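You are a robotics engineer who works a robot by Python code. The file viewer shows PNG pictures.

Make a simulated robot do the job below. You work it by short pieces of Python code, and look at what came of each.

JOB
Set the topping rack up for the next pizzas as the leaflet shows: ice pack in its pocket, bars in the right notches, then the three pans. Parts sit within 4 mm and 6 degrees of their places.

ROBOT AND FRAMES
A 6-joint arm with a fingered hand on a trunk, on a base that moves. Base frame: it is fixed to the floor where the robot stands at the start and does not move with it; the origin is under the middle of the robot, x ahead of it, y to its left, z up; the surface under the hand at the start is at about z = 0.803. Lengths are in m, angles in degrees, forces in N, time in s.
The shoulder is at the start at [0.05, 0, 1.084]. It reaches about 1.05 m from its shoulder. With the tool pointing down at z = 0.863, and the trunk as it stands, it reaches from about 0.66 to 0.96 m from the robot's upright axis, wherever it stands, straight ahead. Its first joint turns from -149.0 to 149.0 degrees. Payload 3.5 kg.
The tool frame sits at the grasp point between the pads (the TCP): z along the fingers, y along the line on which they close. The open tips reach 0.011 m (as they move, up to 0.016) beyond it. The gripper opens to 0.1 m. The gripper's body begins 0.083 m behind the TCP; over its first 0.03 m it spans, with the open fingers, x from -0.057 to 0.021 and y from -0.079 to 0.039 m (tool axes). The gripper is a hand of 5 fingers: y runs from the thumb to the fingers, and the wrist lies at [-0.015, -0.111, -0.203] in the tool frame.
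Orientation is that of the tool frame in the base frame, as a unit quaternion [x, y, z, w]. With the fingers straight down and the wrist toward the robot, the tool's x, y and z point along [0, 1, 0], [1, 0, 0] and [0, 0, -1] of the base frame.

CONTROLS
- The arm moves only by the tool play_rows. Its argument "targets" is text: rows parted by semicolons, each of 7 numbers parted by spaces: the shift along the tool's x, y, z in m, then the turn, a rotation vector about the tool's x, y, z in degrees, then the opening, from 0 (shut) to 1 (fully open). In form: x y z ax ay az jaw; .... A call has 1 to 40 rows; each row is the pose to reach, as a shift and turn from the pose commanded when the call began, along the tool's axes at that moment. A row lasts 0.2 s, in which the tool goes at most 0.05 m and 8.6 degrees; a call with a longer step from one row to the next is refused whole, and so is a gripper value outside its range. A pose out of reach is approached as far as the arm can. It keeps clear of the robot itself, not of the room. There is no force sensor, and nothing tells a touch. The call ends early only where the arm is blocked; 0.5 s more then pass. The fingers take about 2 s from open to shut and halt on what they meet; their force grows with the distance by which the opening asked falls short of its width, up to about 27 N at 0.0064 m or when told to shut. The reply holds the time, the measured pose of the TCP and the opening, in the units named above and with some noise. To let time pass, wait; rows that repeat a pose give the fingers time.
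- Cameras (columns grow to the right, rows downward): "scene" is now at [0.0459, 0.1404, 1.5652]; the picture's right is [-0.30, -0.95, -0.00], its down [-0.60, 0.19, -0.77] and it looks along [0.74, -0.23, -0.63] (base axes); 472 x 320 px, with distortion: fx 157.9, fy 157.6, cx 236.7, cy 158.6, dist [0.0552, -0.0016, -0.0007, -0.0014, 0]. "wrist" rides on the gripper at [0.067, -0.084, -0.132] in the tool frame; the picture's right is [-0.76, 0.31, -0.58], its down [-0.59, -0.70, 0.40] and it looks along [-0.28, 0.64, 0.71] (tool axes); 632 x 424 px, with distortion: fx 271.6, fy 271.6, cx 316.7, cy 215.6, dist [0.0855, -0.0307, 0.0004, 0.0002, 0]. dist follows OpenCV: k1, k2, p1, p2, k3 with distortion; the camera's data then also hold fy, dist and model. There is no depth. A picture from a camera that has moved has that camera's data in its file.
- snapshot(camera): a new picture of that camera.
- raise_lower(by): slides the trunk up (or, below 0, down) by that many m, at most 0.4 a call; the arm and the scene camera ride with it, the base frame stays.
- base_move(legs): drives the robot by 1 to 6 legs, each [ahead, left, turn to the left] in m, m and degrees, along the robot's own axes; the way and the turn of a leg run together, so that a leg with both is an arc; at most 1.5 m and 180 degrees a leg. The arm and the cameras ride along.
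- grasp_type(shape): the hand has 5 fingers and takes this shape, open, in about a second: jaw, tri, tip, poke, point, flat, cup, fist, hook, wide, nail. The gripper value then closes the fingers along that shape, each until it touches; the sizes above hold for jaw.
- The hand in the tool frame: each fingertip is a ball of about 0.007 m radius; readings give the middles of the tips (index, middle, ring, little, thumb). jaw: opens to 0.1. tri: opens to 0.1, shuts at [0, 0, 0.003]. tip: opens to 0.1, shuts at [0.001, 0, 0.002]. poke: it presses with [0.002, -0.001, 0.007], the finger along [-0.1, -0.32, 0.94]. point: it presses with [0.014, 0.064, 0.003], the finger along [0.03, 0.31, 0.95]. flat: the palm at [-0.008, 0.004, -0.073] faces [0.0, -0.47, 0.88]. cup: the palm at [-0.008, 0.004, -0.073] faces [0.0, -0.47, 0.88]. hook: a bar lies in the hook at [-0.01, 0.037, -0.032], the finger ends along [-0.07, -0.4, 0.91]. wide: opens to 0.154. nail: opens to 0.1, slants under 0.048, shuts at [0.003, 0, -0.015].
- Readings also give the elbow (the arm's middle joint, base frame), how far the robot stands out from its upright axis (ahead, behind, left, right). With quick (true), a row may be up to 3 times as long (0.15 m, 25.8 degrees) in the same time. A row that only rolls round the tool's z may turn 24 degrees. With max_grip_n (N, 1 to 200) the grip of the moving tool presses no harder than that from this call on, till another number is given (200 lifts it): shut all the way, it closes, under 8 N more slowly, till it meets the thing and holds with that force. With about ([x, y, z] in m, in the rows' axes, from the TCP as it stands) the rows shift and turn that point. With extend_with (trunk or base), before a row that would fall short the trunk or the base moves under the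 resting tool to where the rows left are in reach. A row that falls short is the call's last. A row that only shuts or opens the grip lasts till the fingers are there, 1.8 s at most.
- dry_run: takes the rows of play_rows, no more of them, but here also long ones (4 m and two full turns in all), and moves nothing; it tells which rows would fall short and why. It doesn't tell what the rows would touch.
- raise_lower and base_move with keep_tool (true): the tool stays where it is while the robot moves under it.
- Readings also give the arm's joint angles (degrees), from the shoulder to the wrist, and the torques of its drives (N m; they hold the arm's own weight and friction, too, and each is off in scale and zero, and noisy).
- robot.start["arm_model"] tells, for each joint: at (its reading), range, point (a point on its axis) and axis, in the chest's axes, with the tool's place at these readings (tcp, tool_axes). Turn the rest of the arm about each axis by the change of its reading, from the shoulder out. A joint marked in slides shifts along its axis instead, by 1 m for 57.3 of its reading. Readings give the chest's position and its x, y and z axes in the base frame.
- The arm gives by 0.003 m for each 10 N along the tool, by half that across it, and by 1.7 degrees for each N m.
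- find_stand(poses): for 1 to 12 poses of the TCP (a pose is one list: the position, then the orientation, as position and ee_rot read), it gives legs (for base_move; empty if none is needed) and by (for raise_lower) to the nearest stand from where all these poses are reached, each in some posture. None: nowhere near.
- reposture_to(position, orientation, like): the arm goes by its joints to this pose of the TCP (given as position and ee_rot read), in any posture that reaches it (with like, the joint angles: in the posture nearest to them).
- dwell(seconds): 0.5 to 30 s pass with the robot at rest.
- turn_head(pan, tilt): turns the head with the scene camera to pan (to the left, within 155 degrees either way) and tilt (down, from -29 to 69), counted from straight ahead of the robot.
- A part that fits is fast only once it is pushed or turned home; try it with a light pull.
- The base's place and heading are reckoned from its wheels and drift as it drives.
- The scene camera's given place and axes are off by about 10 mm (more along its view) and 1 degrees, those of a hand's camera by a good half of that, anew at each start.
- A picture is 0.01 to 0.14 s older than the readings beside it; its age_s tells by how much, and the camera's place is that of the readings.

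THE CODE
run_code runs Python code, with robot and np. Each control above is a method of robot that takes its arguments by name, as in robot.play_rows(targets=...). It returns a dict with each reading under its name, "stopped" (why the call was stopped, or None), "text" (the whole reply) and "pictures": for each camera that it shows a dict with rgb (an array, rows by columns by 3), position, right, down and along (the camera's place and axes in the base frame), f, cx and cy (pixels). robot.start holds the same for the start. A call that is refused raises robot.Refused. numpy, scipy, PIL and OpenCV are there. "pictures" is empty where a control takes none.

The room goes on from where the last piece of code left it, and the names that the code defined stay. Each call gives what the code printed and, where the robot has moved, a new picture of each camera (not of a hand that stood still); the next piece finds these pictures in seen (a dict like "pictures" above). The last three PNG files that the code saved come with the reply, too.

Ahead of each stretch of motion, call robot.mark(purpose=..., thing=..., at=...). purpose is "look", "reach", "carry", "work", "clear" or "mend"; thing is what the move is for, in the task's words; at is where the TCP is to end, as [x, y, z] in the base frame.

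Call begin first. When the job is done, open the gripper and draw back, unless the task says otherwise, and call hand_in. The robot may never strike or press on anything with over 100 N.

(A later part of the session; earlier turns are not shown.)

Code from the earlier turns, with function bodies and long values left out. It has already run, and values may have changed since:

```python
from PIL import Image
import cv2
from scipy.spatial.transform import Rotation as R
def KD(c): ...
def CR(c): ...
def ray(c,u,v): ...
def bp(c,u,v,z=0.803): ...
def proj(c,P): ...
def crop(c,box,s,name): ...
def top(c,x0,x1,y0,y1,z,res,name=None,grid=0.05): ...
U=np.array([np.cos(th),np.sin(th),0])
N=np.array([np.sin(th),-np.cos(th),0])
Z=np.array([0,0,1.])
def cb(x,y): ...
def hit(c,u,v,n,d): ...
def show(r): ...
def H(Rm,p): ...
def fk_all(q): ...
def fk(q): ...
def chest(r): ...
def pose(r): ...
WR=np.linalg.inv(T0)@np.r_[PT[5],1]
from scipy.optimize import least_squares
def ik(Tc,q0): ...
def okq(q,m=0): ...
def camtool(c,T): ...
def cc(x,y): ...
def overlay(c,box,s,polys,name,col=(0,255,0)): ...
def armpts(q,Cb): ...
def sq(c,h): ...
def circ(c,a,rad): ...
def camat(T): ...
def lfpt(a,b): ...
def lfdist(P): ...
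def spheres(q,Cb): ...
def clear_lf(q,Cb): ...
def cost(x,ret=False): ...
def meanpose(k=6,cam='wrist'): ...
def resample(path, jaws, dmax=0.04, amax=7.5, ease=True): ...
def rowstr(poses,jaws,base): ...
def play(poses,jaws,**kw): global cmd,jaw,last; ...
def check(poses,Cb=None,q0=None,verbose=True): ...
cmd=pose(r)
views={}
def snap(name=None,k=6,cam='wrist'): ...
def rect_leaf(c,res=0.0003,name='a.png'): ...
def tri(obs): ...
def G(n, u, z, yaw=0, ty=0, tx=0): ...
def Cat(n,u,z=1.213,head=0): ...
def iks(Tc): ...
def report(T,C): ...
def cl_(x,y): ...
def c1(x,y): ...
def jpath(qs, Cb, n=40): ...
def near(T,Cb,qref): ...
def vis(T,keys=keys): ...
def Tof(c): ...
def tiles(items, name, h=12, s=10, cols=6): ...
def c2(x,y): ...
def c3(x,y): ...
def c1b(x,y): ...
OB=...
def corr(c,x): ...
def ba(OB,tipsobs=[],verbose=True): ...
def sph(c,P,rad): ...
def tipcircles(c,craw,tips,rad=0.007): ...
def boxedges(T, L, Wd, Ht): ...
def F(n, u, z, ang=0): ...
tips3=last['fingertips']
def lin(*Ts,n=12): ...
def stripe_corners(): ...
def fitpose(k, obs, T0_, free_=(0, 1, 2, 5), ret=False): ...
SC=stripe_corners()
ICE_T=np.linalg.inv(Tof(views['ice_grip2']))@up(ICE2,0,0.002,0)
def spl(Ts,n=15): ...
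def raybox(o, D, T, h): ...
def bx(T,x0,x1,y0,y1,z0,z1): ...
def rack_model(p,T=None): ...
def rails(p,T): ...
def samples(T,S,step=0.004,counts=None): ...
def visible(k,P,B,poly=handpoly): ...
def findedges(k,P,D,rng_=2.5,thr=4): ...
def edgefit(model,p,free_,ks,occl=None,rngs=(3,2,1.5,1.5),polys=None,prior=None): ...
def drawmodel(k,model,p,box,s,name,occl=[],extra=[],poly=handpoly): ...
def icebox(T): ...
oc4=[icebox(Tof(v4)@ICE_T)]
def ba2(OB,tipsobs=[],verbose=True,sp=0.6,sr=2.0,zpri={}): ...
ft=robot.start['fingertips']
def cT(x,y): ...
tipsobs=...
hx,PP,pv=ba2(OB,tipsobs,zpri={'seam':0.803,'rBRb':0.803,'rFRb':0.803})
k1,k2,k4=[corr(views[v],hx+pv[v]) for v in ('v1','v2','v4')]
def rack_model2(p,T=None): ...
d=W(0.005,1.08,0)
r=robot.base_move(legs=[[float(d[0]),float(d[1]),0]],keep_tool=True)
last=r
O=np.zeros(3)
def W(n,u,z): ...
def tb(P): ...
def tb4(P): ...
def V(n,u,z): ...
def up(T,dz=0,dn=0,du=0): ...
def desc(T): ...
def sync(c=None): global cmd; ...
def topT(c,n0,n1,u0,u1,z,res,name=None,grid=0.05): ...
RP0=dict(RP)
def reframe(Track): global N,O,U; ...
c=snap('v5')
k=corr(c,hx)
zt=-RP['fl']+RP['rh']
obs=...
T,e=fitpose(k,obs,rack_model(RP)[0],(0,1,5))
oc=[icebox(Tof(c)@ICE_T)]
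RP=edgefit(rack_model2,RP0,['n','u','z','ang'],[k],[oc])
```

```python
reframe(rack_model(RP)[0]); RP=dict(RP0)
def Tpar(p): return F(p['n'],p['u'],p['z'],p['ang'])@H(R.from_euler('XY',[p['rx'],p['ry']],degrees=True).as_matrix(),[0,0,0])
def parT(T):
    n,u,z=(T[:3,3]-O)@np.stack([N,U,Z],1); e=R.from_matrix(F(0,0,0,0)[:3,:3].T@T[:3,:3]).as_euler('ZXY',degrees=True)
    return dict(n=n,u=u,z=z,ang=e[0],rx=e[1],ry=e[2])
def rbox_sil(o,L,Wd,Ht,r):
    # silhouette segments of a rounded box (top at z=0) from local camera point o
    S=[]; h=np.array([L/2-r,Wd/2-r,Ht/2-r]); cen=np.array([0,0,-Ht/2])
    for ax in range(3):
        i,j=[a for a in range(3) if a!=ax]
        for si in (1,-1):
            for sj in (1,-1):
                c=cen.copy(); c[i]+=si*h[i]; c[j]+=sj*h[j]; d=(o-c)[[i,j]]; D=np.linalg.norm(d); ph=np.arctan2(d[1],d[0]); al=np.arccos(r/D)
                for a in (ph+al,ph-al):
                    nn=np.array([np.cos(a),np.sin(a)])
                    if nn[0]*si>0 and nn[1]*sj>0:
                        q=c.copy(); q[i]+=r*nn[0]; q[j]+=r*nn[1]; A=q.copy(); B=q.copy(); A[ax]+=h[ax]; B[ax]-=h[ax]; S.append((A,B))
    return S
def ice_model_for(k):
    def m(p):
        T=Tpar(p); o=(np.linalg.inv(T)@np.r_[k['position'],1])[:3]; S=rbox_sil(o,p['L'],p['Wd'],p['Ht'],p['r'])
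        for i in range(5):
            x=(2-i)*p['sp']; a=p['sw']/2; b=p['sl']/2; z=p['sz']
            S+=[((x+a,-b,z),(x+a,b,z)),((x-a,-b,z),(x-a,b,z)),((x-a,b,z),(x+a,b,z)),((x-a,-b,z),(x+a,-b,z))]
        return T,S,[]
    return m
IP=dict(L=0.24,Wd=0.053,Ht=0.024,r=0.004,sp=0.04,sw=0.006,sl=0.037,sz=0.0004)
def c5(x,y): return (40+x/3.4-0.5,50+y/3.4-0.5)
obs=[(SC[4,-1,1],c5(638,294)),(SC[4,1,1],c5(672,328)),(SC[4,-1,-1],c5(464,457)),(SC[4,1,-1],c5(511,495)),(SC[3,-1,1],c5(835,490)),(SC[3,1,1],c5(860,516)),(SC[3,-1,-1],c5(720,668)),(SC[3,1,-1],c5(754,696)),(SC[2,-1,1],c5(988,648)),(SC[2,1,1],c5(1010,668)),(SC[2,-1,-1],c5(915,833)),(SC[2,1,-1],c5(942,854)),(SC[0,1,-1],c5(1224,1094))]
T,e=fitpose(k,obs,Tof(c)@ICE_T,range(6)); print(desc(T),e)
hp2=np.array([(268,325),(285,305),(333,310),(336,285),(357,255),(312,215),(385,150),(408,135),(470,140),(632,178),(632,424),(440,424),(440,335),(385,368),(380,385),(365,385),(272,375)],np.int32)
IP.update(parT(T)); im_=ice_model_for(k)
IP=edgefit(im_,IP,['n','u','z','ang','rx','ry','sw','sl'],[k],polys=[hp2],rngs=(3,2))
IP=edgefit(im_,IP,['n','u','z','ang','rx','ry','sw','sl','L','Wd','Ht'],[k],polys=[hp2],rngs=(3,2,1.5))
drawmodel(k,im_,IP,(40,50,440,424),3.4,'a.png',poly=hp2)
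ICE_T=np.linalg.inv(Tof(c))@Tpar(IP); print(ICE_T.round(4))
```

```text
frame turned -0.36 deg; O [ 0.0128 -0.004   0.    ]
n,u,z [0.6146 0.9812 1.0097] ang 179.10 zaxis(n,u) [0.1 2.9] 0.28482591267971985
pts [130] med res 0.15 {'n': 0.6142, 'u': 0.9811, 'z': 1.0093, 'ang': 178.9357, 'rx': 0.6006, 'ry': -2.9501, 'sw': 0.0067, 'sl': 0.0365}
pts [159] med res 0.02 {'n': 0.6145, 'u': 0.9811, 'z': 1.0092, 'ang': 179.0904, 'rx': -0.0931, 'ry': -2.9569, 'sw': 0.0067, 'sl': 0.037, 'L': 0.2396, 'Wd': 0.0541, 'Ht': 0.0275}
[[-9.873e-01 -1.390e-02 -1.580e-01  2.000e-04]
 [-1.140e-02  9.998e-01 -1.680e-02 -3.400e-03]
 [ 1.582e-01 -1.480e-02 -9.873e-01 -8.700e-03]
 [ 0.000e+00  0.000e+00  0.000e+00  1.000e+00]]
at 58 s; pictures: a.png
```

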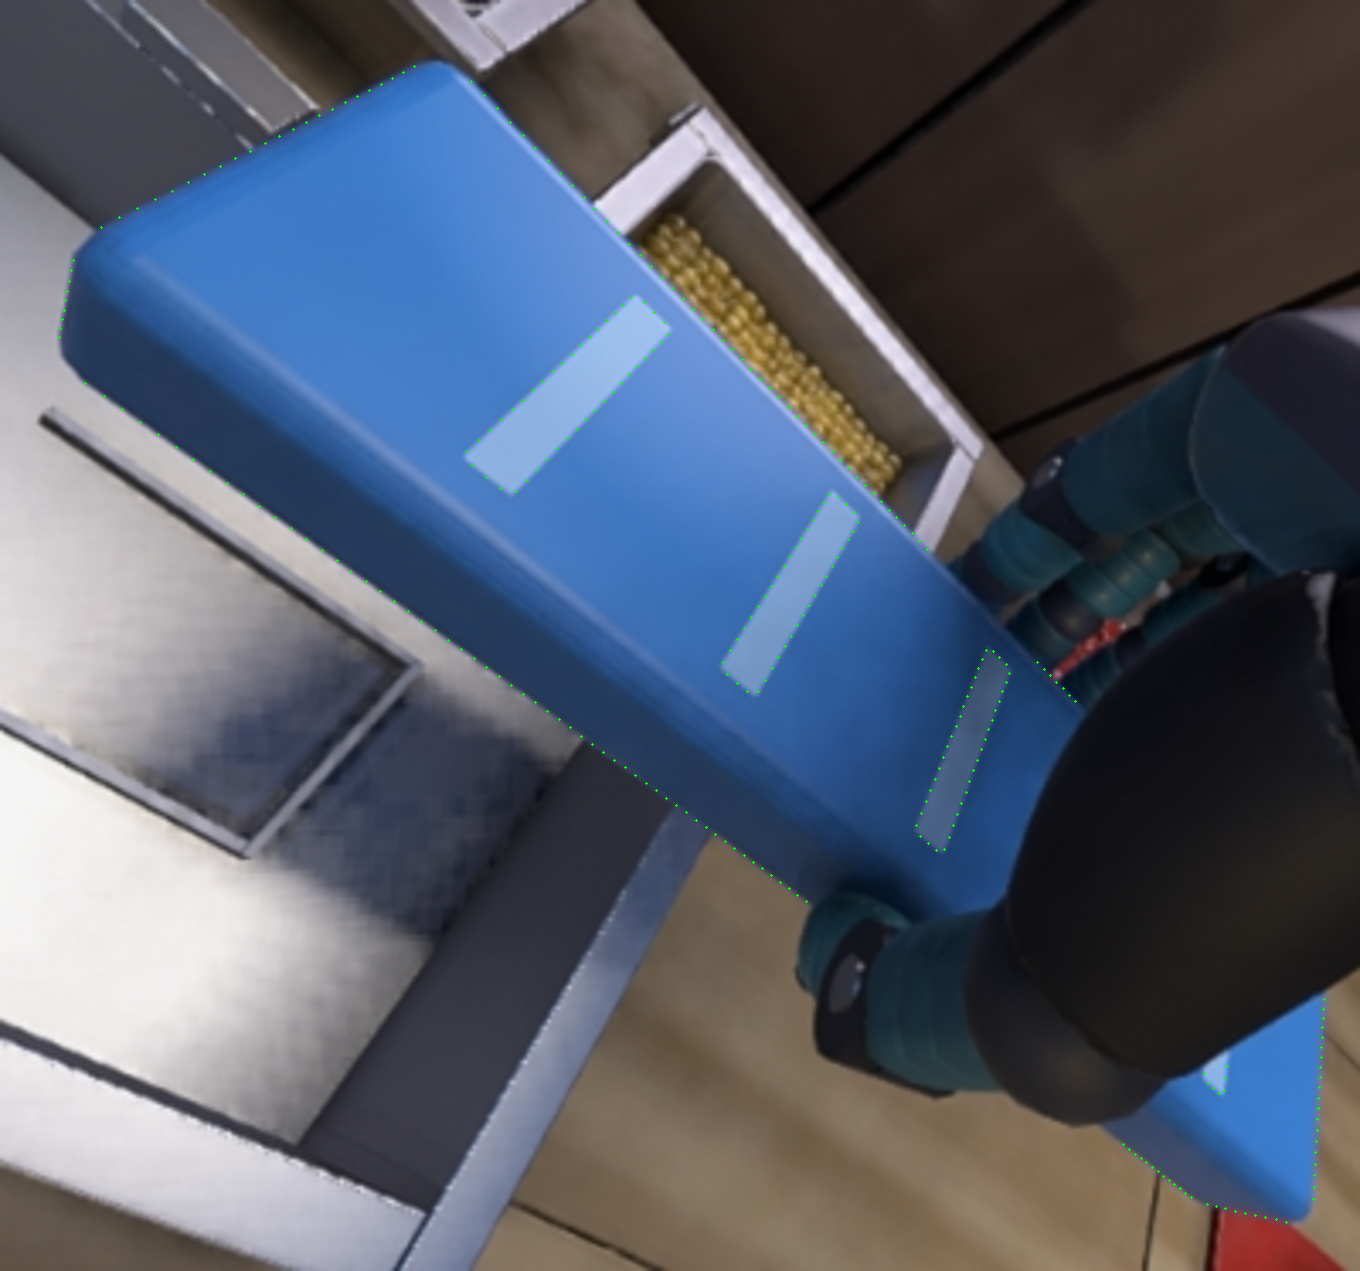

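```python
def icetarget(dz,dn=0,du=0,da=0): return F(RP['n']+dn,RP['u']+du,RP['z']-RP['fl']+0.026+dz,RP['ang']+180+da)@np.linalg.inv(ICE_T)
Cb=chest(last); print('base',tb(Cb[:3,3]))
Tf=icetarget(0); q=near(Tf,Cb,last['joint angles']); print(tb(Tf[:3,3]),q.round(1),clear_lf(q,Cb),'wrist',tb((Tf@WR)[:3]),'cam',tb(camat(Tf)['position']))
S=spheres(q,Cb); d=lfdist(S[:,:3])-S[:,3]; print(d.round(3))
path=spl([cmd,up(icetarget(0.155),0,0,-0.06),up(icetarget(0.11),0,0,-0.005),icetarget(0.07),icetarget(0.028)]); ps,js=resample(path,[0]*len(path),dmax=0.03); qs=check(ps)
print([tb(a[:3,3]) for a in ps])
if min(clear_lf(q,Cb) for q in qs)>0.015:
    r=play(ps,js)
    c=snap('v6'); k=corr(c,hx)
    IP.update(parT(Tof(c)@ICE_T)); im_=ice_model_for(k); IP=edgefit(im_,IP,['n','u','z','ang','rx','ry'],[k],polys=[hp2],rngs=(4,3,2,1.5))
    oc=[icebox(Tpar(IP))]; RP6=edgefit(rack_model2,RP0,['n','u','z','ang'],[k],[oc],rngs=(5,3,2,1.5))
    drawmodel(k,rack_model2,RP6,(0,0,480,424),2.8,'a.png',oc)
```

```text
base [-0.036  1.465  1.213]
[0.615 1.145 0.822] [ 87.5  73.3   0.    9.5  20.7 -40.2 -49.5] 0.014889015400060907 wrist [0.507 1.161 1.027] cam [0.532 1.231 0.943]
[0.435 0.411 0.386 0.361 0.337 0.312 0.288 0.264 0.239 0.215 0.191 0.167
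 0.153 0.129 0.105 0.083 0.061 0.04  0.025 0.015 0.018 0.052 0.038 0.028
 0.306 0.305 0.291 0.205 0.19  0.268 0.263 0.221 0.217 0.152 0.117 0.079
 0.133 0.124]
rows 10 min leaflet clear 0.011 at 9 qmin [ 87.5  75.7   0.    8.4  17.8 -56.6 -53.1] qmax [ 96.8  89.3   0.   13.1  19.7 -42.5 -45.6] max step [1.8 2.7 0.  1.  0.9 2.6 1.6]
[array([0.617, 0.995, 1.   ]), array([0.616, 1.024, 0.996]), array([0.616, 1.053, 0.989]), array([0.615, 1.081, 0.979]), array([0.615, 1.107, 0.966]), array([0.615, 1.13 , 0.948]), array([0.615, 1.142, 0.922]), array([0.615, 1.145, 0.893]), array([0.615, 1.145, 0.863]), array([0.615, 1.145, 0.85 ])]
at 58 s; pictures: none, as the robot has not moved
```

```python
def icetarget(dz,dn=0,du=0,da=0,pitch=-3.3): return F(RP['n']+dn,RP['u']+du,RP['z']-RP['fl']+0.026+dz,RP['ang']+180+da)@H(R.from_euler('y',pitch,degrees=True).as_matrix(),[0,0,0])@np.linalg.inv(ICE_T)
Tf=icetarget(0); q=near(Tf,Cb,last['joint angles']); print(tb(Tf[:3,3]),q.round(1),clear_lf(q,Cb),'wrist',tb((Tf@WR)[:3]),'cam',tb(camat(Tf)['position']))
path=spl([cmd,up(icetarget(0.16),0,0,-0.06),up(icetarget(0.115),0,0,-0.005),icetarget(0.075),icetarget(0.03)]); ps,js=resample(path,[0]*len(path),dmax=0.03); qs=check(ps)
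if min(clear_lf(q,Cb) for q in qs)>0.018:
    r=play(ps,js)
    c=snap('v6'); k=corr(c,hx)
    IP.update(parT(Tof(c)@ICE_T)); im_=ice_model_for(k); IP=edgefit(im_,IP,['n','u','z','ang','rx','ry'],[k],polys=[hp2],rngs=(4,3,2,1.5))
    oc=[icebox(Tpar(IP))]; RP6=edgefit(rack_model2,RP0,['n','u','z','ang'],[k],[oc],rngs=(5,3,2,1.5))
    drawmodel(k,rack_model2,RP6,(0,0,480,424),2.8,'a.png',oc)
```

```text
[0.615 1.145 0.822] [ 86.6  73.    0.    9.2  17.2 -37.7 -48.1] 0.024671981159522148 wrist [0.507 1.173 1.026] cam [0.532 1.237 0.938]
rows 10 min leaflet clear 0.015 at 8 qmin [ 86.6  75.6   0.    8.   14.6 -56.3 -53.1] qmax [ 96.7  89.3   0.   13.   19.4 -40.2 -44.6] max step [1.9 2.7 0.  1.2 1.1 2.7 1.9]
at 58 s; pictures: none, as the robot has not moved
```

```python
path=spl([cmd,up(icetarget(0.165,pitch=-4.5),0,0,-0.06),up(icetarget(0.12,pitch=-6),0,0,-0.002),up(icetarget(0.075,pitch=-6),0,0,0.004),icetarget(0.03,pitch=-4)]); ps,js=resample(path,[0]*len(path),dmax=0.03); qs=check(ps)
print([round(clear_lf(q,Cb),3) for q in qs])
if min(clear_lf(q,Cb) for q in qs)>0.016:
    r=play(ps,js)
    c=snap('v6'); k=corr(c,hx)
    IP.update(parT(Tof(c)@ICE_T)); im_=ice_model_for(k); IP=edgefit(im_,IP,['n','u','z','ang','rx','ry'],[k],polys=[hp2],rngs=(4,3,2,1.5))
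    oc=[icebox(Tpar(IP))]; RP6=edgefit(rack_model2,RP0,['n','u','z','ang'],[k],[oc],rngs=(5,3,2,1.5))
    drawmodel(k,rack_model2,RP6,(0,0,480,424),2.8,'a.png',oc)
```

```text
rows 11 min leaflet clear 0.017 at 9 qmin [ 85.7  75.5   0.    7.6  11.6 -56.2 -53.2] qmax [ 96.7  89.3   0.   13.   19.3 -39.7 -43.3] max step [1.9 2.5 0.  1.1 2.1 2.6 1.9]
[np.float64(0.077), np.float64(0.075), np.float64(0.072), np.float64(0.072), np.float64(0.079), np.float64(0.076), np.float64(0.06), np.float64(0.041), np.float64(0.025), np.float64(0.017), np.float64(0.017)]
t 61.0 tcp [0.616 1.147 0.851] err mm [ 0.6  2.1 -0.9] deg [ 0.1 -0.1  0. ] gap 0.0504 q [86.2, 75.4, 0.0, 8.5, 15.4, -39.4, -46.3] stopped None
pts [160] med res 0.01 {'n': 0.6108, 'u': 1.1478, 'z': 0.8591, 'ang': 179.4674, 'rx': 0.2853, 'ry': -4.1585}
pts [157] med res 0.26 {'n': 0.6108, 'u': 1.1456, 'z': 0.8929, 'ang': 0.0312}
at 61 s; pictures: scene, wrist, a.png
```

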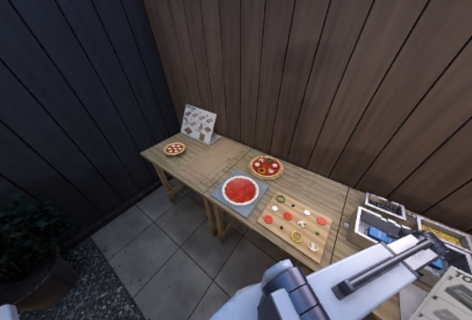

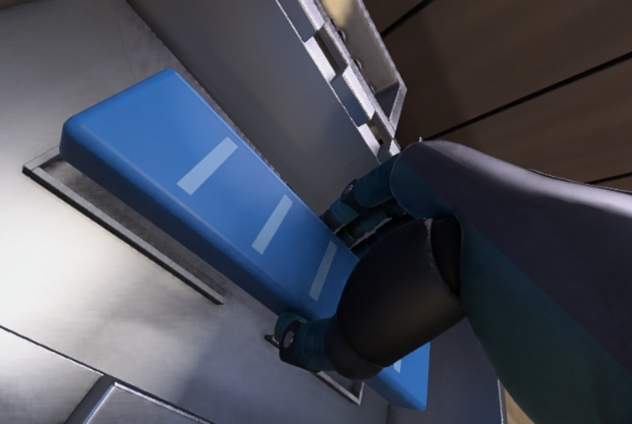

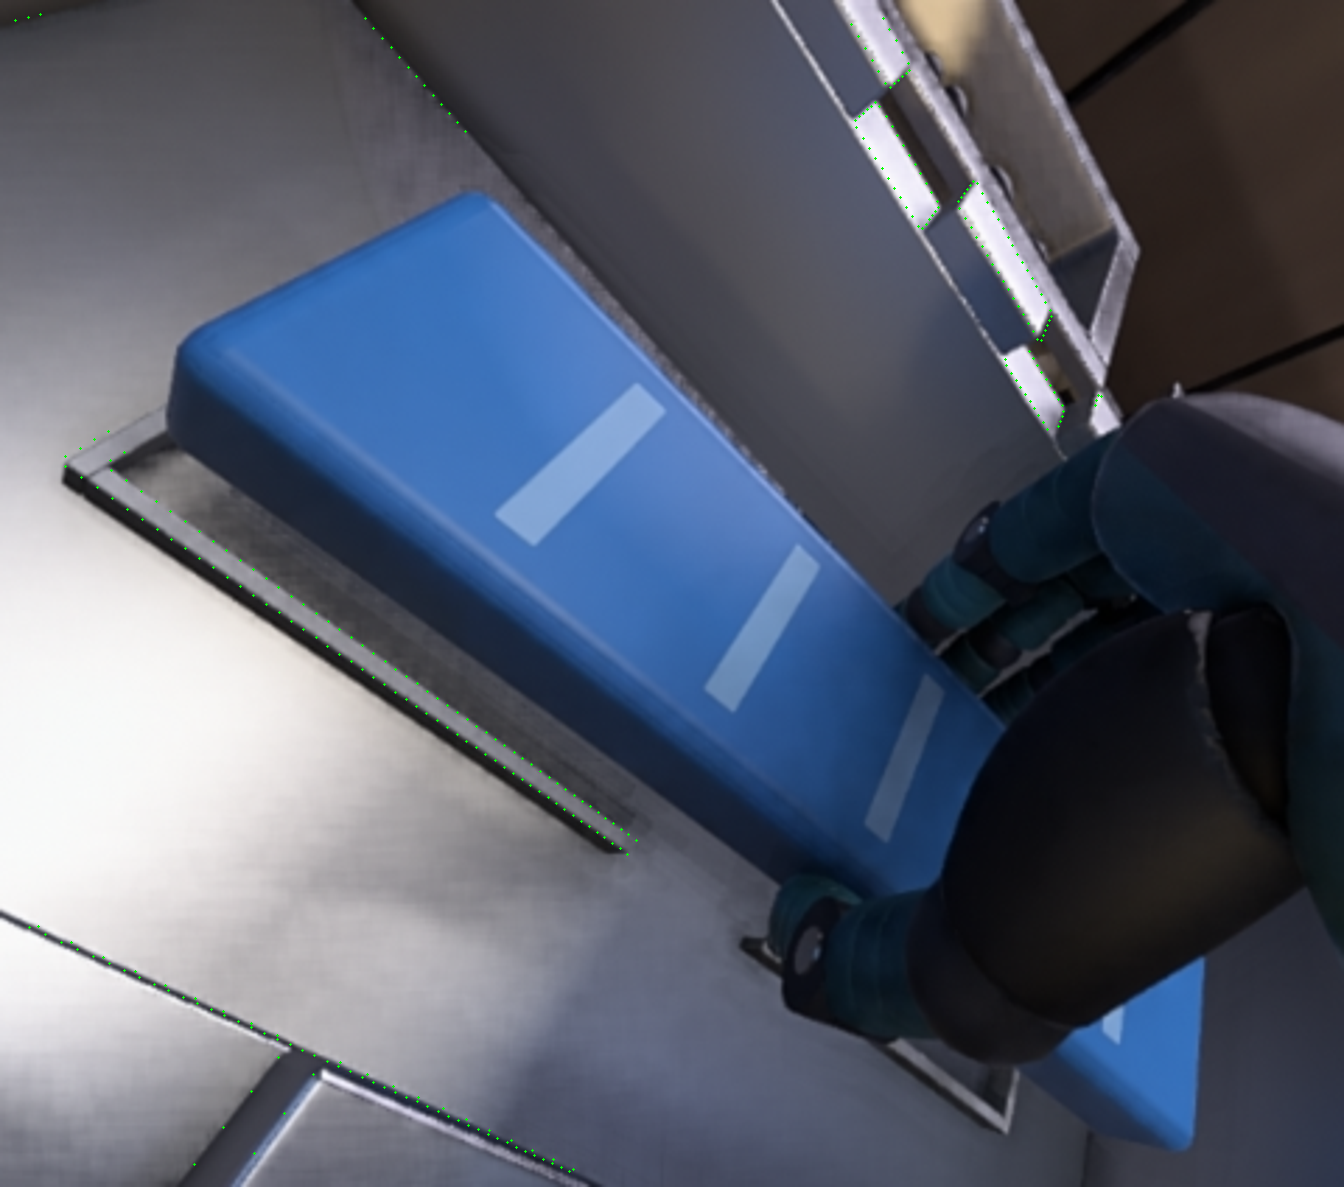

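```python
oc2=[bx(Tpar(IP),-0.121,0.121,-0.028,0.028,-0.027,0.001)]
RP6=edgefit(rack_model2,RP6,['n','u','z','ang','rh','pl','pw','rt'],[k],[oc2],rngs=(3,2,1.5),polys=[hp2])
drawmodel(k,rack_model2,RP6,(0,0,480,424),2.8,'b.png',oc2,poly=hp2)
Tp=Tpar(IP); bot=(Tp@[0,0,-0.026,1])[:3]; print('pack bottom centre',tb4(bot),'rack',RP6['n'],RP6['u'],'floor',RP6['z']-RP6['fl'])
# goal: same pitch less 0.8 deg, bottom centre on the pocket centre
Tgoal=F(RP6['n'],RP6['u'],RP6['z']-RP6['fl']+0.0005,RP6['ang']+180)@H(R.from_euler('y',-3.0,degrees=True).as_matrix(),[0,0,0])@H(np.eye(3),[0,0,0.026])
D=Tgoal@np.linalg.inv(Tp); Tn=D@cmd; print(tb4(cmd[:3,3]),tb4(Tn[:3,3]))
path=lin(cmd,up(Tn,0.018),Tn); ps,js=resample(path,[0]*len(path),dmax=0.008,amax=2); check(ps)
r=play(ps,js); print(r['joint torques'],r['fingertips'])
c=snap('v7'); k=corr(c,hx)
IP7=dict(IP); IP7.update(parT(Tof(c)@np.linalg.inv(Tof(views['v6']))@Tp)); im_=ice_model_for(k); IP7=edgefit(im_,IP7,['n','u','z','ang','rx','ry'],[k],polys=[hp2],rngs=(6,5,4,3,2,1.5))
drawmodel(k,im_,IP7,(0,0,480,424),2.8,'a.png',poly=hp2)
```

```text
pts [199] med res 0.23 {'n': 0.6107, 'u': 1.1456, 'z': 0.8929, 'ang': -0.0048, 'rh': 0.0072, 'pl': 0.1216, 'pw': 0.028, 'rt': 0.0029}
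pack bottom centre [0.6109 1.1459 0.8332] rack 0.610666560573488 1.1456472888576479 floor 0.8037427588182092
[0.615  1.1444 0.8522] [0.6149 1.1438 0.8232]
rows 5 min leaflet clear 0.018 at 1 qmin [ 86.6  73.2   0.    8.8  16.2 -40.1 -49. ] qmax [ 86.9  75.3   0.    9.3  18.  -38.6 -47.3] max step [0.3 0.6 0.  0.2 1.2 0.6 1.1]
t 62.5 tcp [0.615 1.146 0.823] err mm [0.6 2.2 0.2] deg [-0.1  0.1 -0.2] gap 0.0504 q [86.6, 73.2, 0.0, 9.2, 17.3, -38.4, -48.3] stopped None
[-0.86, 18.95, -0.17, -10.96, 0.27, 0.76, 0.06] [[0.0051, 0.0288, 0.0046], [-0.0122, 0.0292, 0.0041], [-0.027, 0.03, 0.0005], [-0.0428, 0.0537, -0.0202], [0.0003, -0.0355, 0.0017]]
pts [158] med res 0.01 {'n': 0.6114, 'u': 1.1466, 'z': 0.831, 'ang': 179.7968, 'rx': -0.3534, 'ry': -0.4666}
at 62 s; pictures: scene, wrist, b.png, a.png
```

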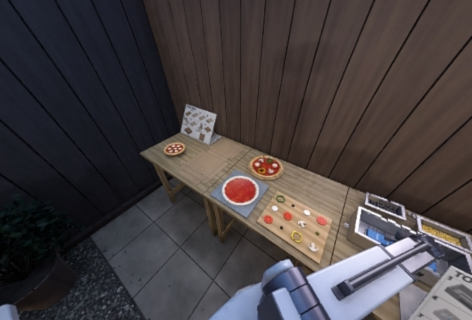

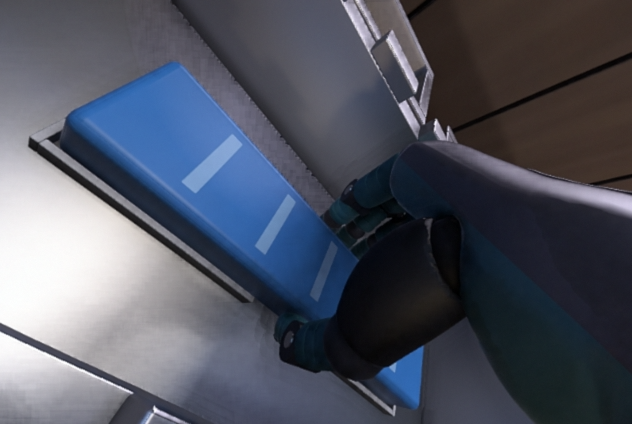

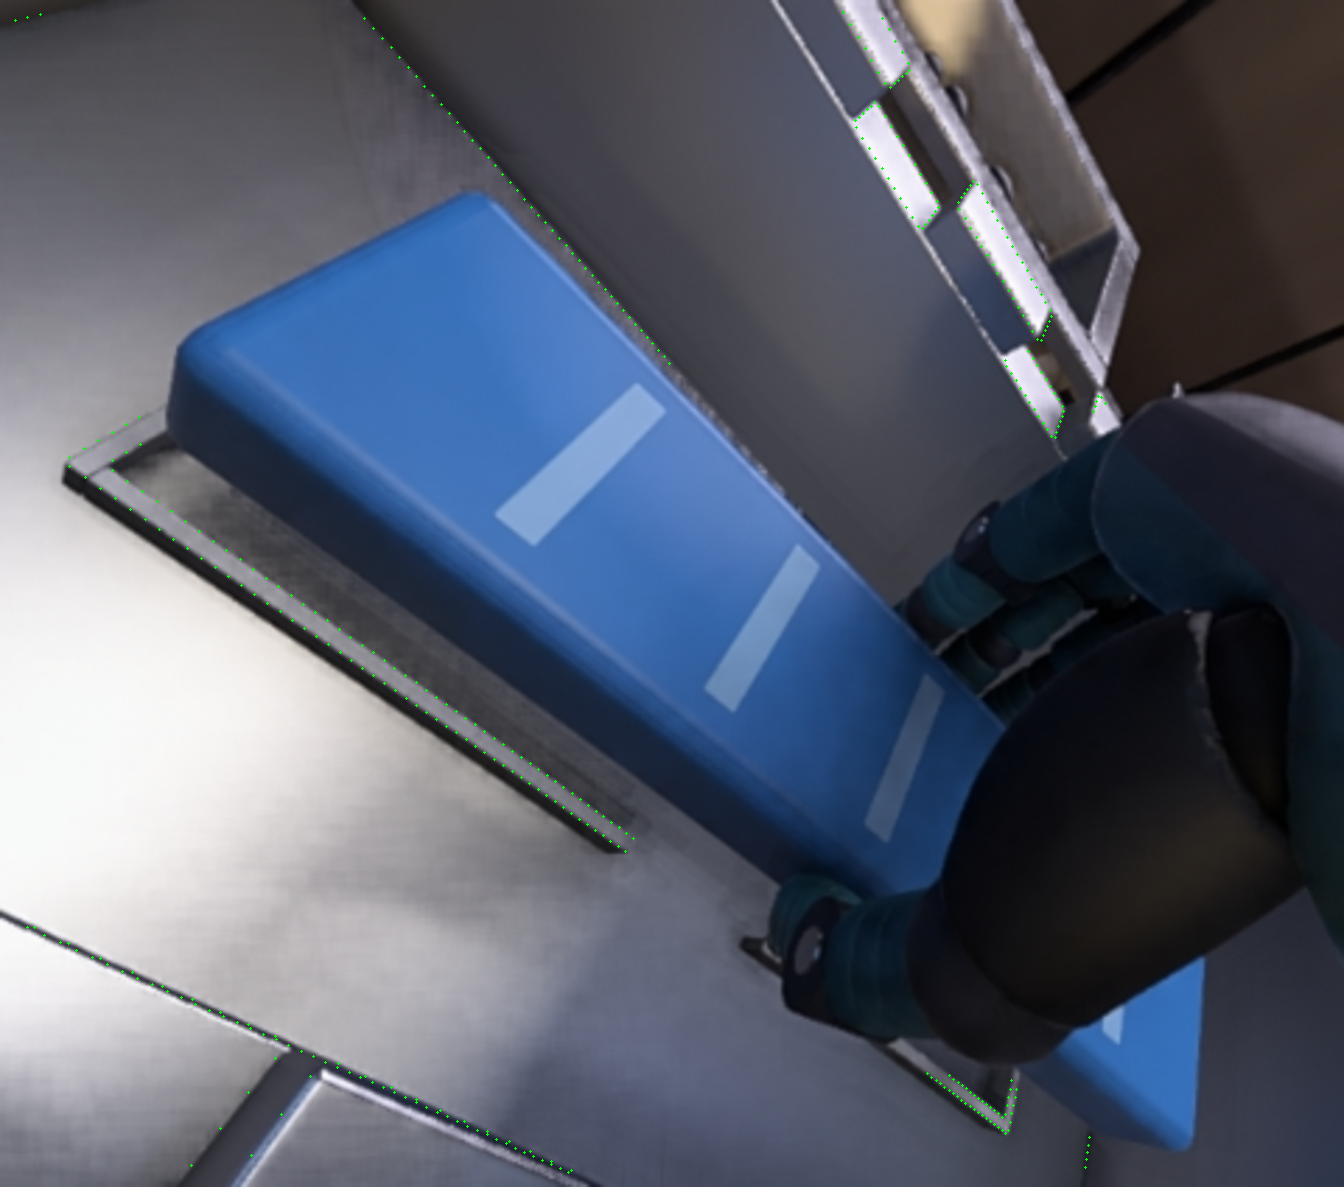

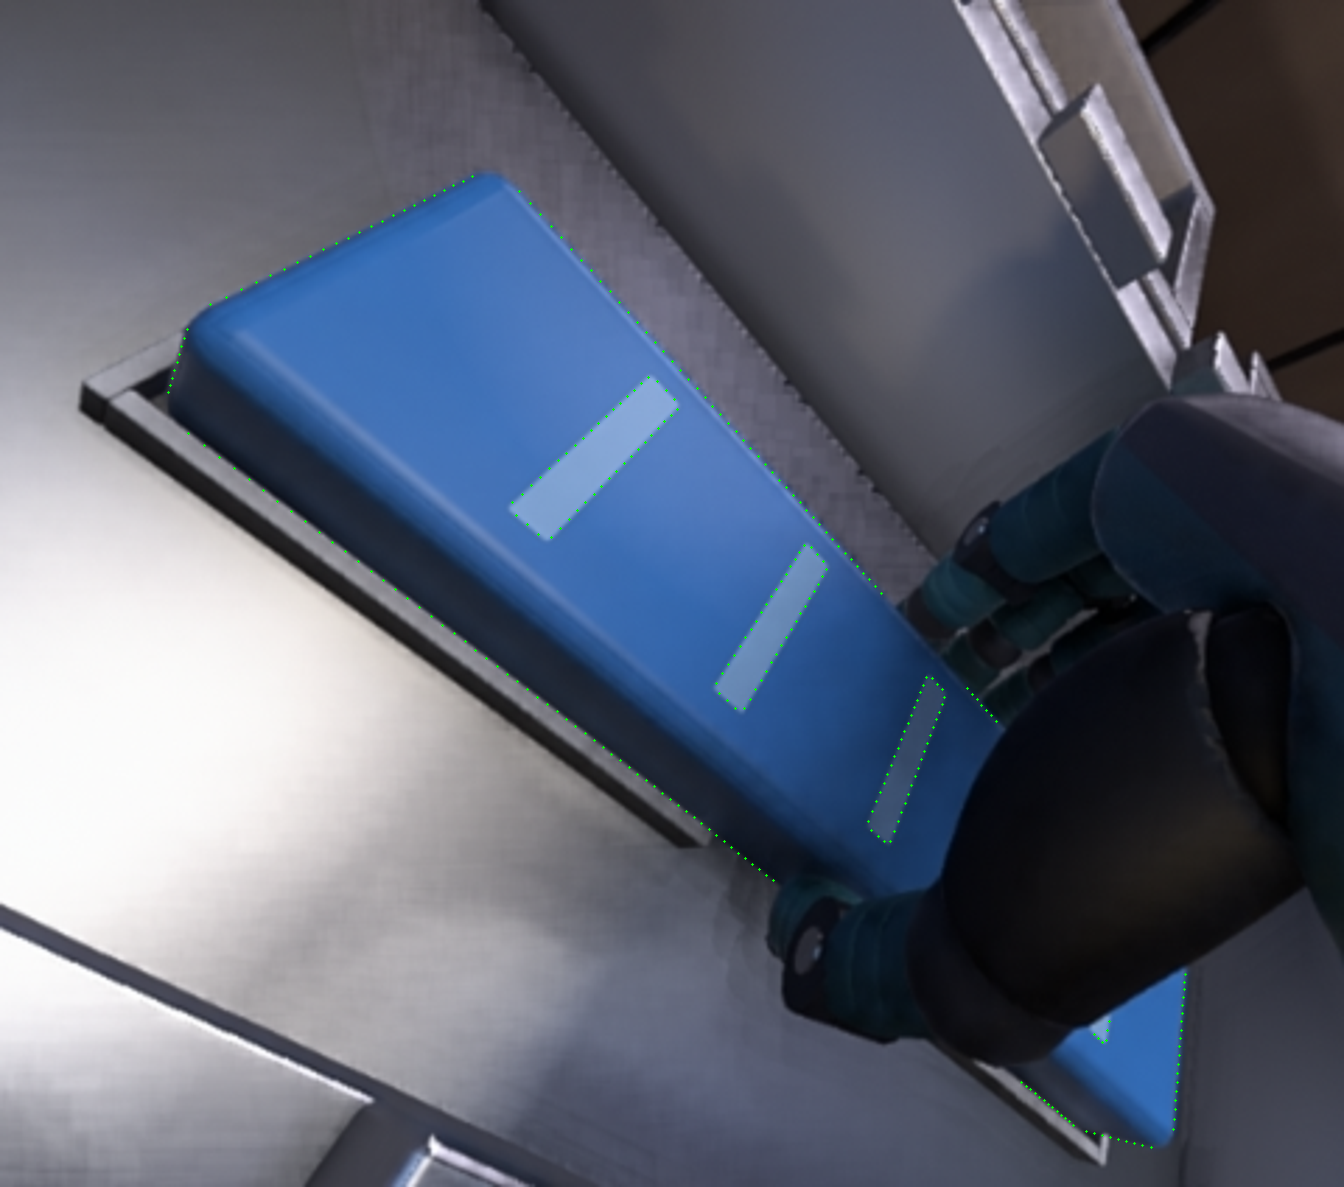

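```python
th=np.radians(36.1); FR0=(np.zeros(3),np.array([np.sin(th),-np.cos(th),0]),np.array([np.cos(th),np.sin(th),0]))
for nm,v in views.items(): v['frame']=FR0 if nm not in('v5','v6','v7') else (O.copy(),N.copy(),U.copy())
def getk(nm):
    # calibrated camera of a stored view, carried into the present table frame
    v=views[nm]; k=corr(v,hx+pv.get(nm,0)); o,n,u=v['frame']; M=np.stack([N,U,Z],1)@np.stack([n,u,Z])
    k['position']=O+M@(k['position']-o)
    for a in ('right','down','along'): k[a]=M@k[a]
    k.pop('g',None); return k
k1,k2=getk('v1'),getk('v2')
topT(k2,0.72,0.96,0.84,1.34,0.815,0.0004,'a.png',0.02); topT(k1,0.72,0.96,0.84,1.34,0.815,0.0004,'b.png',0.02)
crop(views['v2'],(250,120,350,340),6,'c.png')
for q in [c2(1062,420),c2(1052,800),c2(1078,100)]: print('wall',tb4(bp(k2,*q,0.802)))
for q in [c1(900,160),c1(1010,760),(328,272)]: print('wall',tb4(bp(k1,*q,0.802)))
```

```text
wall [0.935 1.51  0.802]
wall [0.9371 1.118  0.802 ]
wall [0.9418 2.0651 0.802 ]
wall [0.9422 1.4522 0.802 ]
wall [0.9302 0.9496 0.802 ]
wall [0.936  0.5893 0.802 ]
at 62 s; pictures: a.png, b.png, c.png
```

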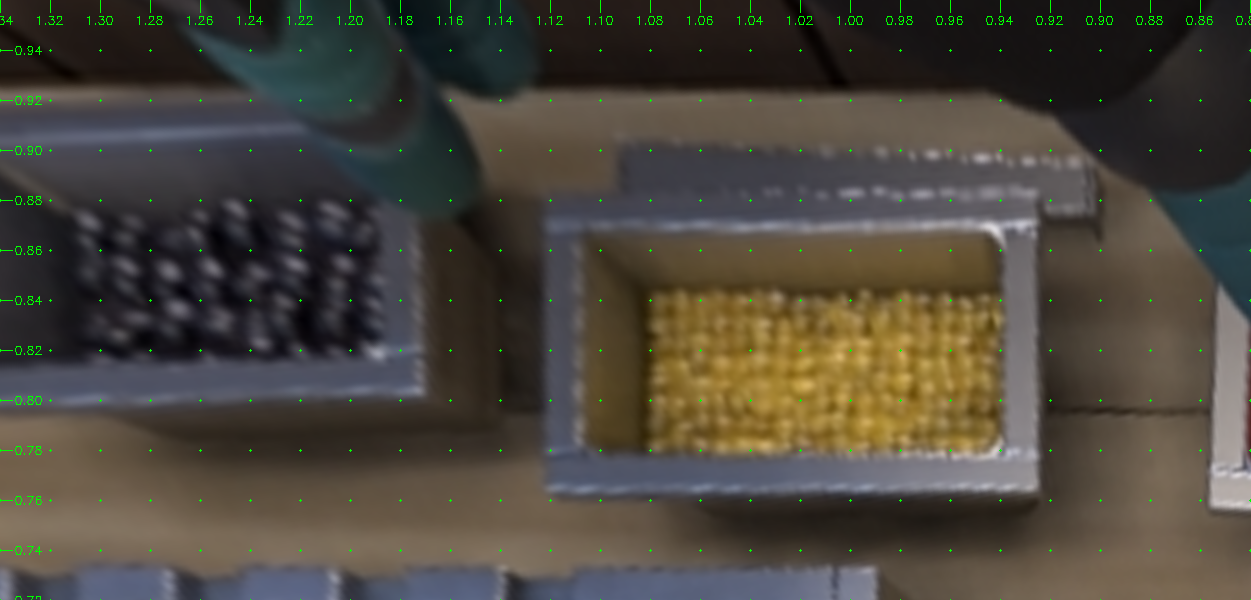

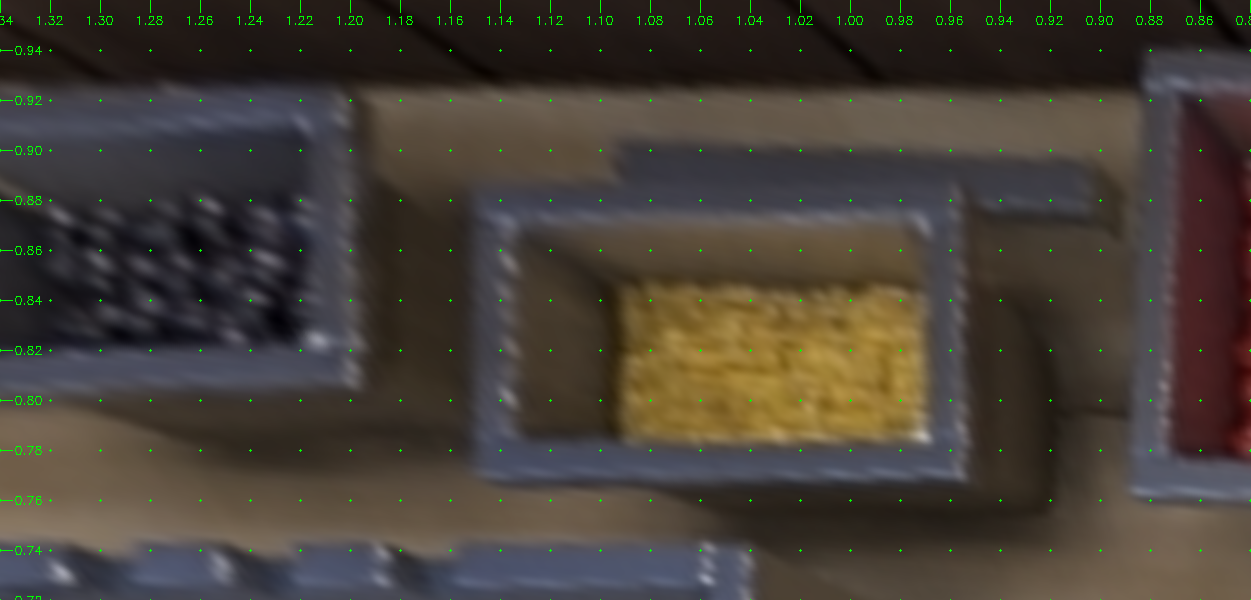

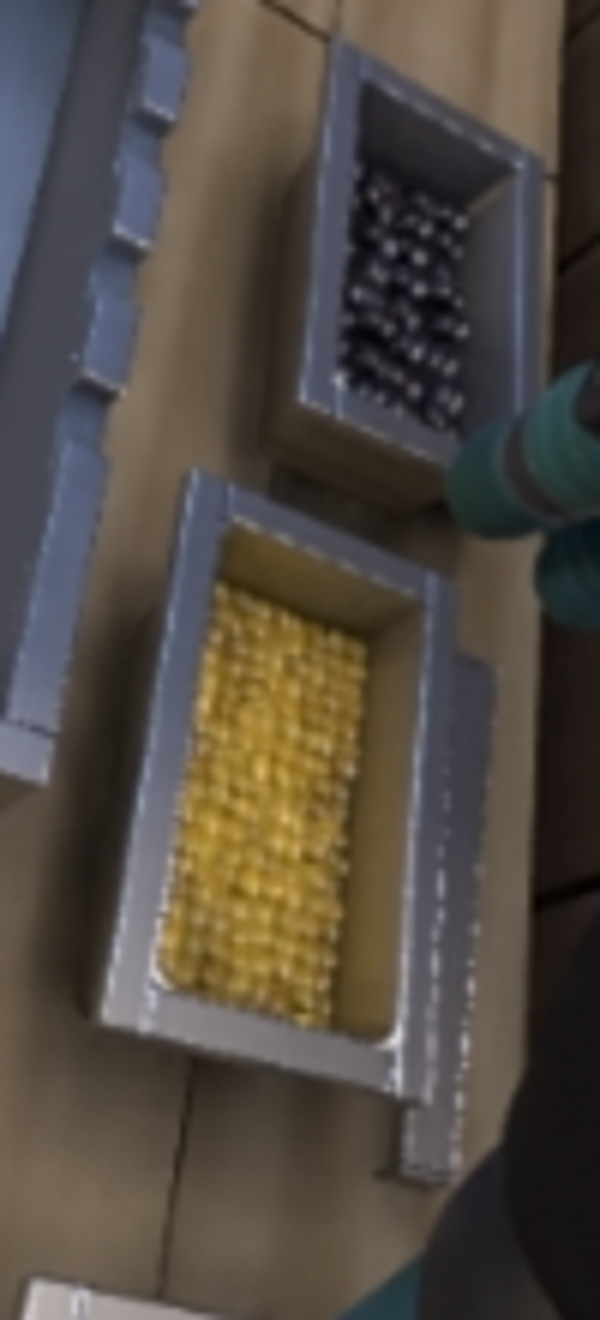

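```python
def vline(obs):
    A=[];b=[]
    for k_,q in obs:
        d=ray(k_,*q); nn=np.array([-d[1],d[0]]); nn/=np.linalg.norm(nn); A.append(nn); b.append(nn@k_['position'][:2])
    return tb4(np.r_[np.linalg.lstsq(np.array(A),np.array(b),rcond=None)[0],0])
k4=getk('v4')
print('wall seam',vline([(k1,c1(1015,688)),(k1,c1(1190,525)),(k2,c2(1055,945)),(k2,c2(1082,933)),(k4,c3(790,338)),(k4,c3(1200,25))]))
kt=corr(camat(np.eye(4)),hx)
def inx(q,x=0.0):
    P=hit(kt,*q,np.array([1.,0,0]),x); return P
def rad(q,q2,x=0.0):
    P=inx(q,x); return np.linalg.norm(np.cross(ray(kt,*q2),P-kt['position']))
for nm,q,q2,x in [('shut MCP',c3(1020,1005),c3(1030,1078),0),('shut thenar',c3(1130,830),c3(1245,940),0),('open MCP',(358,352),(362,380),0),('open thenar',(405,290),(437,333),0),('w50 MCP',(352,352),(357,381),0),('shut idx PIP',c3(962,618),c3(940,590),0.014),('open idx PIP',(352,181),(347,174),0.014)]:
    print(nm,inx(q,x).round(4),rad(q,q2,x).round(4))
# the view as seen on the plane x=0 of the tool
def side(v,name,x=0.0):
    ys=np.arange(-0.09,0.08,0.0002); zs=np.arange(-0.13,0.025,0.0002); Y,Zz=np.meshgrid(ys,zs)
    P=np.stack([np.full(Y.size,x),Y.ravel(),Zz.ravel()],1); uv=proj(kt,P).astype('f4')
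    im=cv2.remap(v['rgb'],uv[:,0].reshape(Y.shape),uv[:,1].reshape(Y.shape),cv2.INTER_CUBIC); im=(255*(im/255.)**0.6).astype('u1')
    for y in np.arange(-0.08,0.08,0.01):
        for z in np.arange(-0.12,0.025,0.01): cv2.circle(im,(int((y+0.09)/0.0002),int((z+0.13)/0.0002)),3 if abs(y)<1e-6 or abs(z)<1e-6 else 1,(0,255,0),-1)
    Image.fromarray(im).save(name)
side(views['ice_grip'],'a.png'); side(views['v7'],'b.png'); side(views['v2'],'c.png')
```

```text
wall seam [0.9631 1.0213 0.    ]
shut MCP [ 0.     -0.0522 -0.0544] 0.0069
shut thenar [ 0.     -0.0323 -0.0676] 0.0156
open MCP [ 0.     -0.0501 -0.051 ] 0.0078
open thenar [ 0.     -0.0302 -0.0681] 0.0152
w50 MCP [ 0.    -0.05  -0.048] 0.0083
shut idx PIP [ 0.014   0.0084 -0.0365] 0.0064
open idx PIP [ 0.014   0.0448 -0.0307] 0.0052
at 62 s; pictures: a.png, b.png, c.png
```

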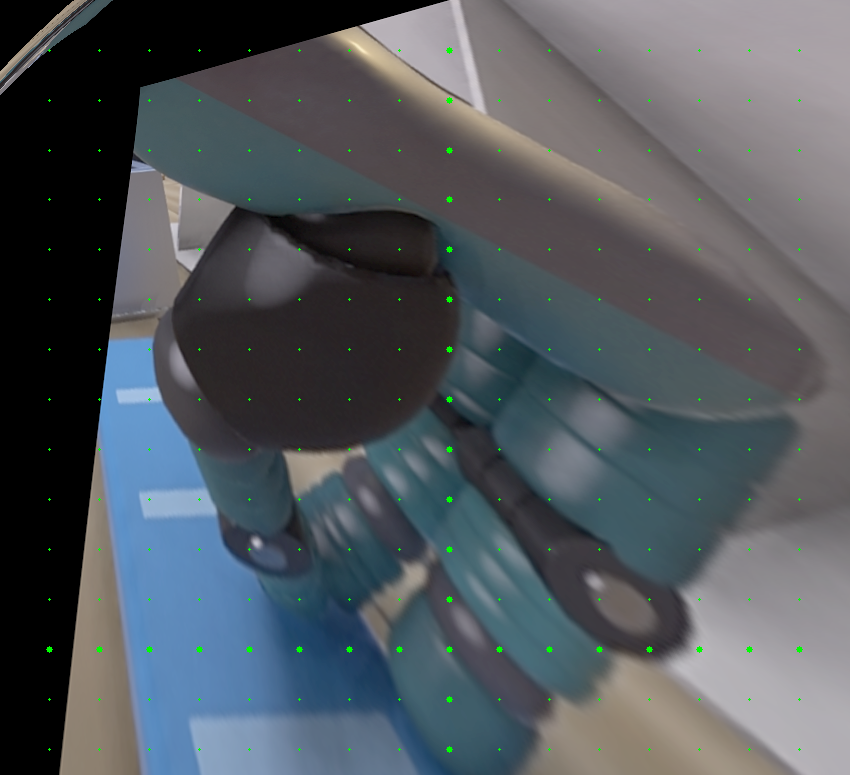

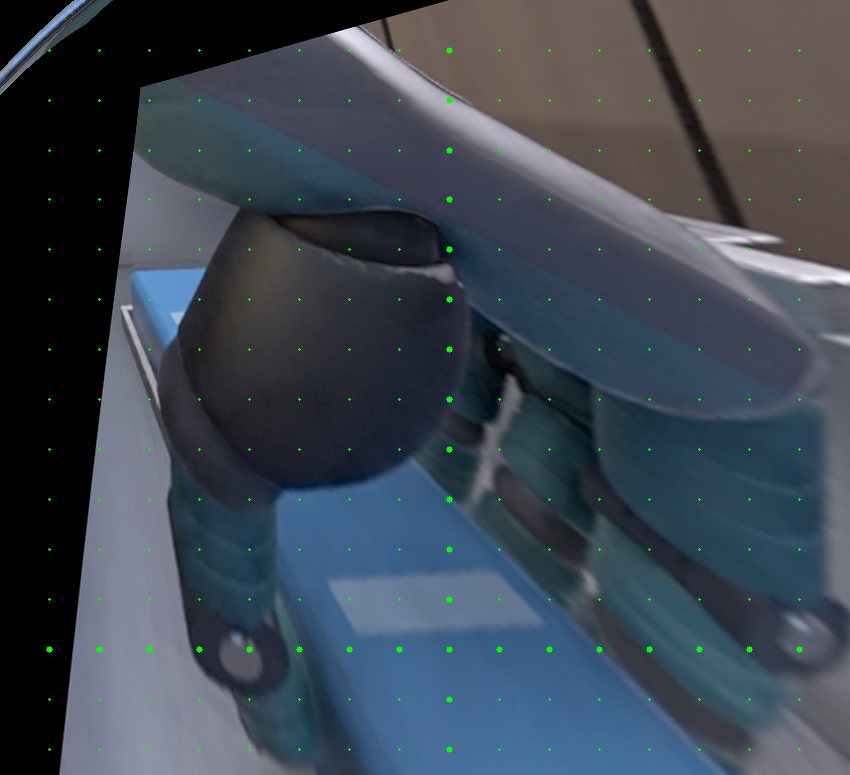

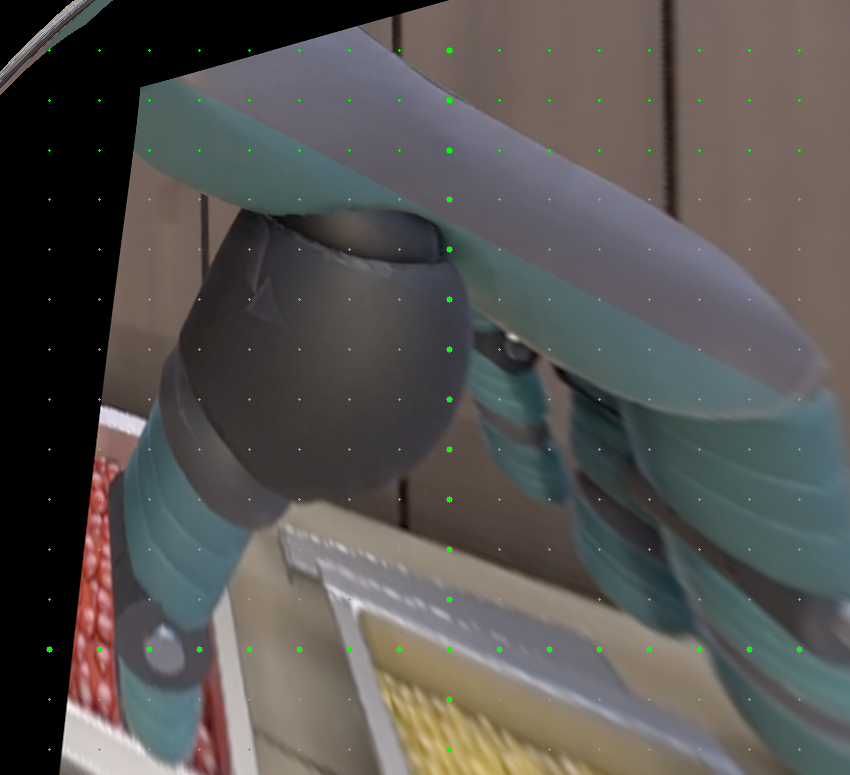

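```python
Tup=G(0.63,1.15,1.03,0,-14,0)
robot.mark(purpose='clear',thing='ice pack',at=Tup[:3,3].tolist())
A=cmd.copy()
path=spl([A,up(A,0.025,0,0.002),G(0.616,1.15,0.90,0,-15,1),G(0.62,1.15,0.97,0,-15,0),Tup]); ps,js=resample(path,[0.7]*len(path),dmax=0.035); qs=check(ps)
r=play([A]+ps,[0.7]+js)
c=snap('v8'); c['frame']=(O.copy(),N.copy(),U.copy()); k=corr(c,hx)
IP8=dict(IP7); im_=ice_model_for(k); IP8=edgefit(im_,IP8,['n','u','z','ang','rx','ry'],[k],rngs=(3,2,1.5))
RP8=edgefit(rack_model2,RP0,['n','u','z','ang'],[k],[[icebox(Tpar(IP8))]],rngs=(3,2,1.5))
crop(c,(0,0,480,424),2.8,'a.png')
robot.mark(purpose='look',thing='floor between the trestles',at=Tup[:3,3].tolist())
r=robot.turn_head(pan=5,tilt=5) if False else robot.turn_head(pan=-100,tilt=62); last=r
s2=snap('s2',k=4,cam='scene'); crop(s2,(0,0,472,320),3,'b.png')
```

```text
rows 7 min leaflet clear 0.019 at 0 qmin [ 85.1  74.8   0.    7.3  10.7 -53.7 -48.1] qmax [ 86.8  91.6   0.    9.   17.3 -40.1 -39.7] max step [0.8 3.3 0.  0.8 3.4 3.5 3.3]
t 65.7 tcp [0.629 1.15  1.032] err mm [-0.8 -0.4  1.5] deg [ 0.1 -0.1 -0.1] gap 0.0715 q [85.0, 91.6, 0.0, 7.7, 10.5, -53.5, -39.4] stopped None
pts [244] med res 0.21 {'n': 0.6123, 'u': 1.1459, 'z': 0.8329, 'ang': 179.9429, 'rx': -2.0107, 'ry': 0.3454}
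pts [414] med res 0.41 {'n': 0.612, 'u': 1.1455, 'z': 0.8947, 'ang': -0.1647}
at 68 s; pictures: scene, wrist, a.png, b.png
```

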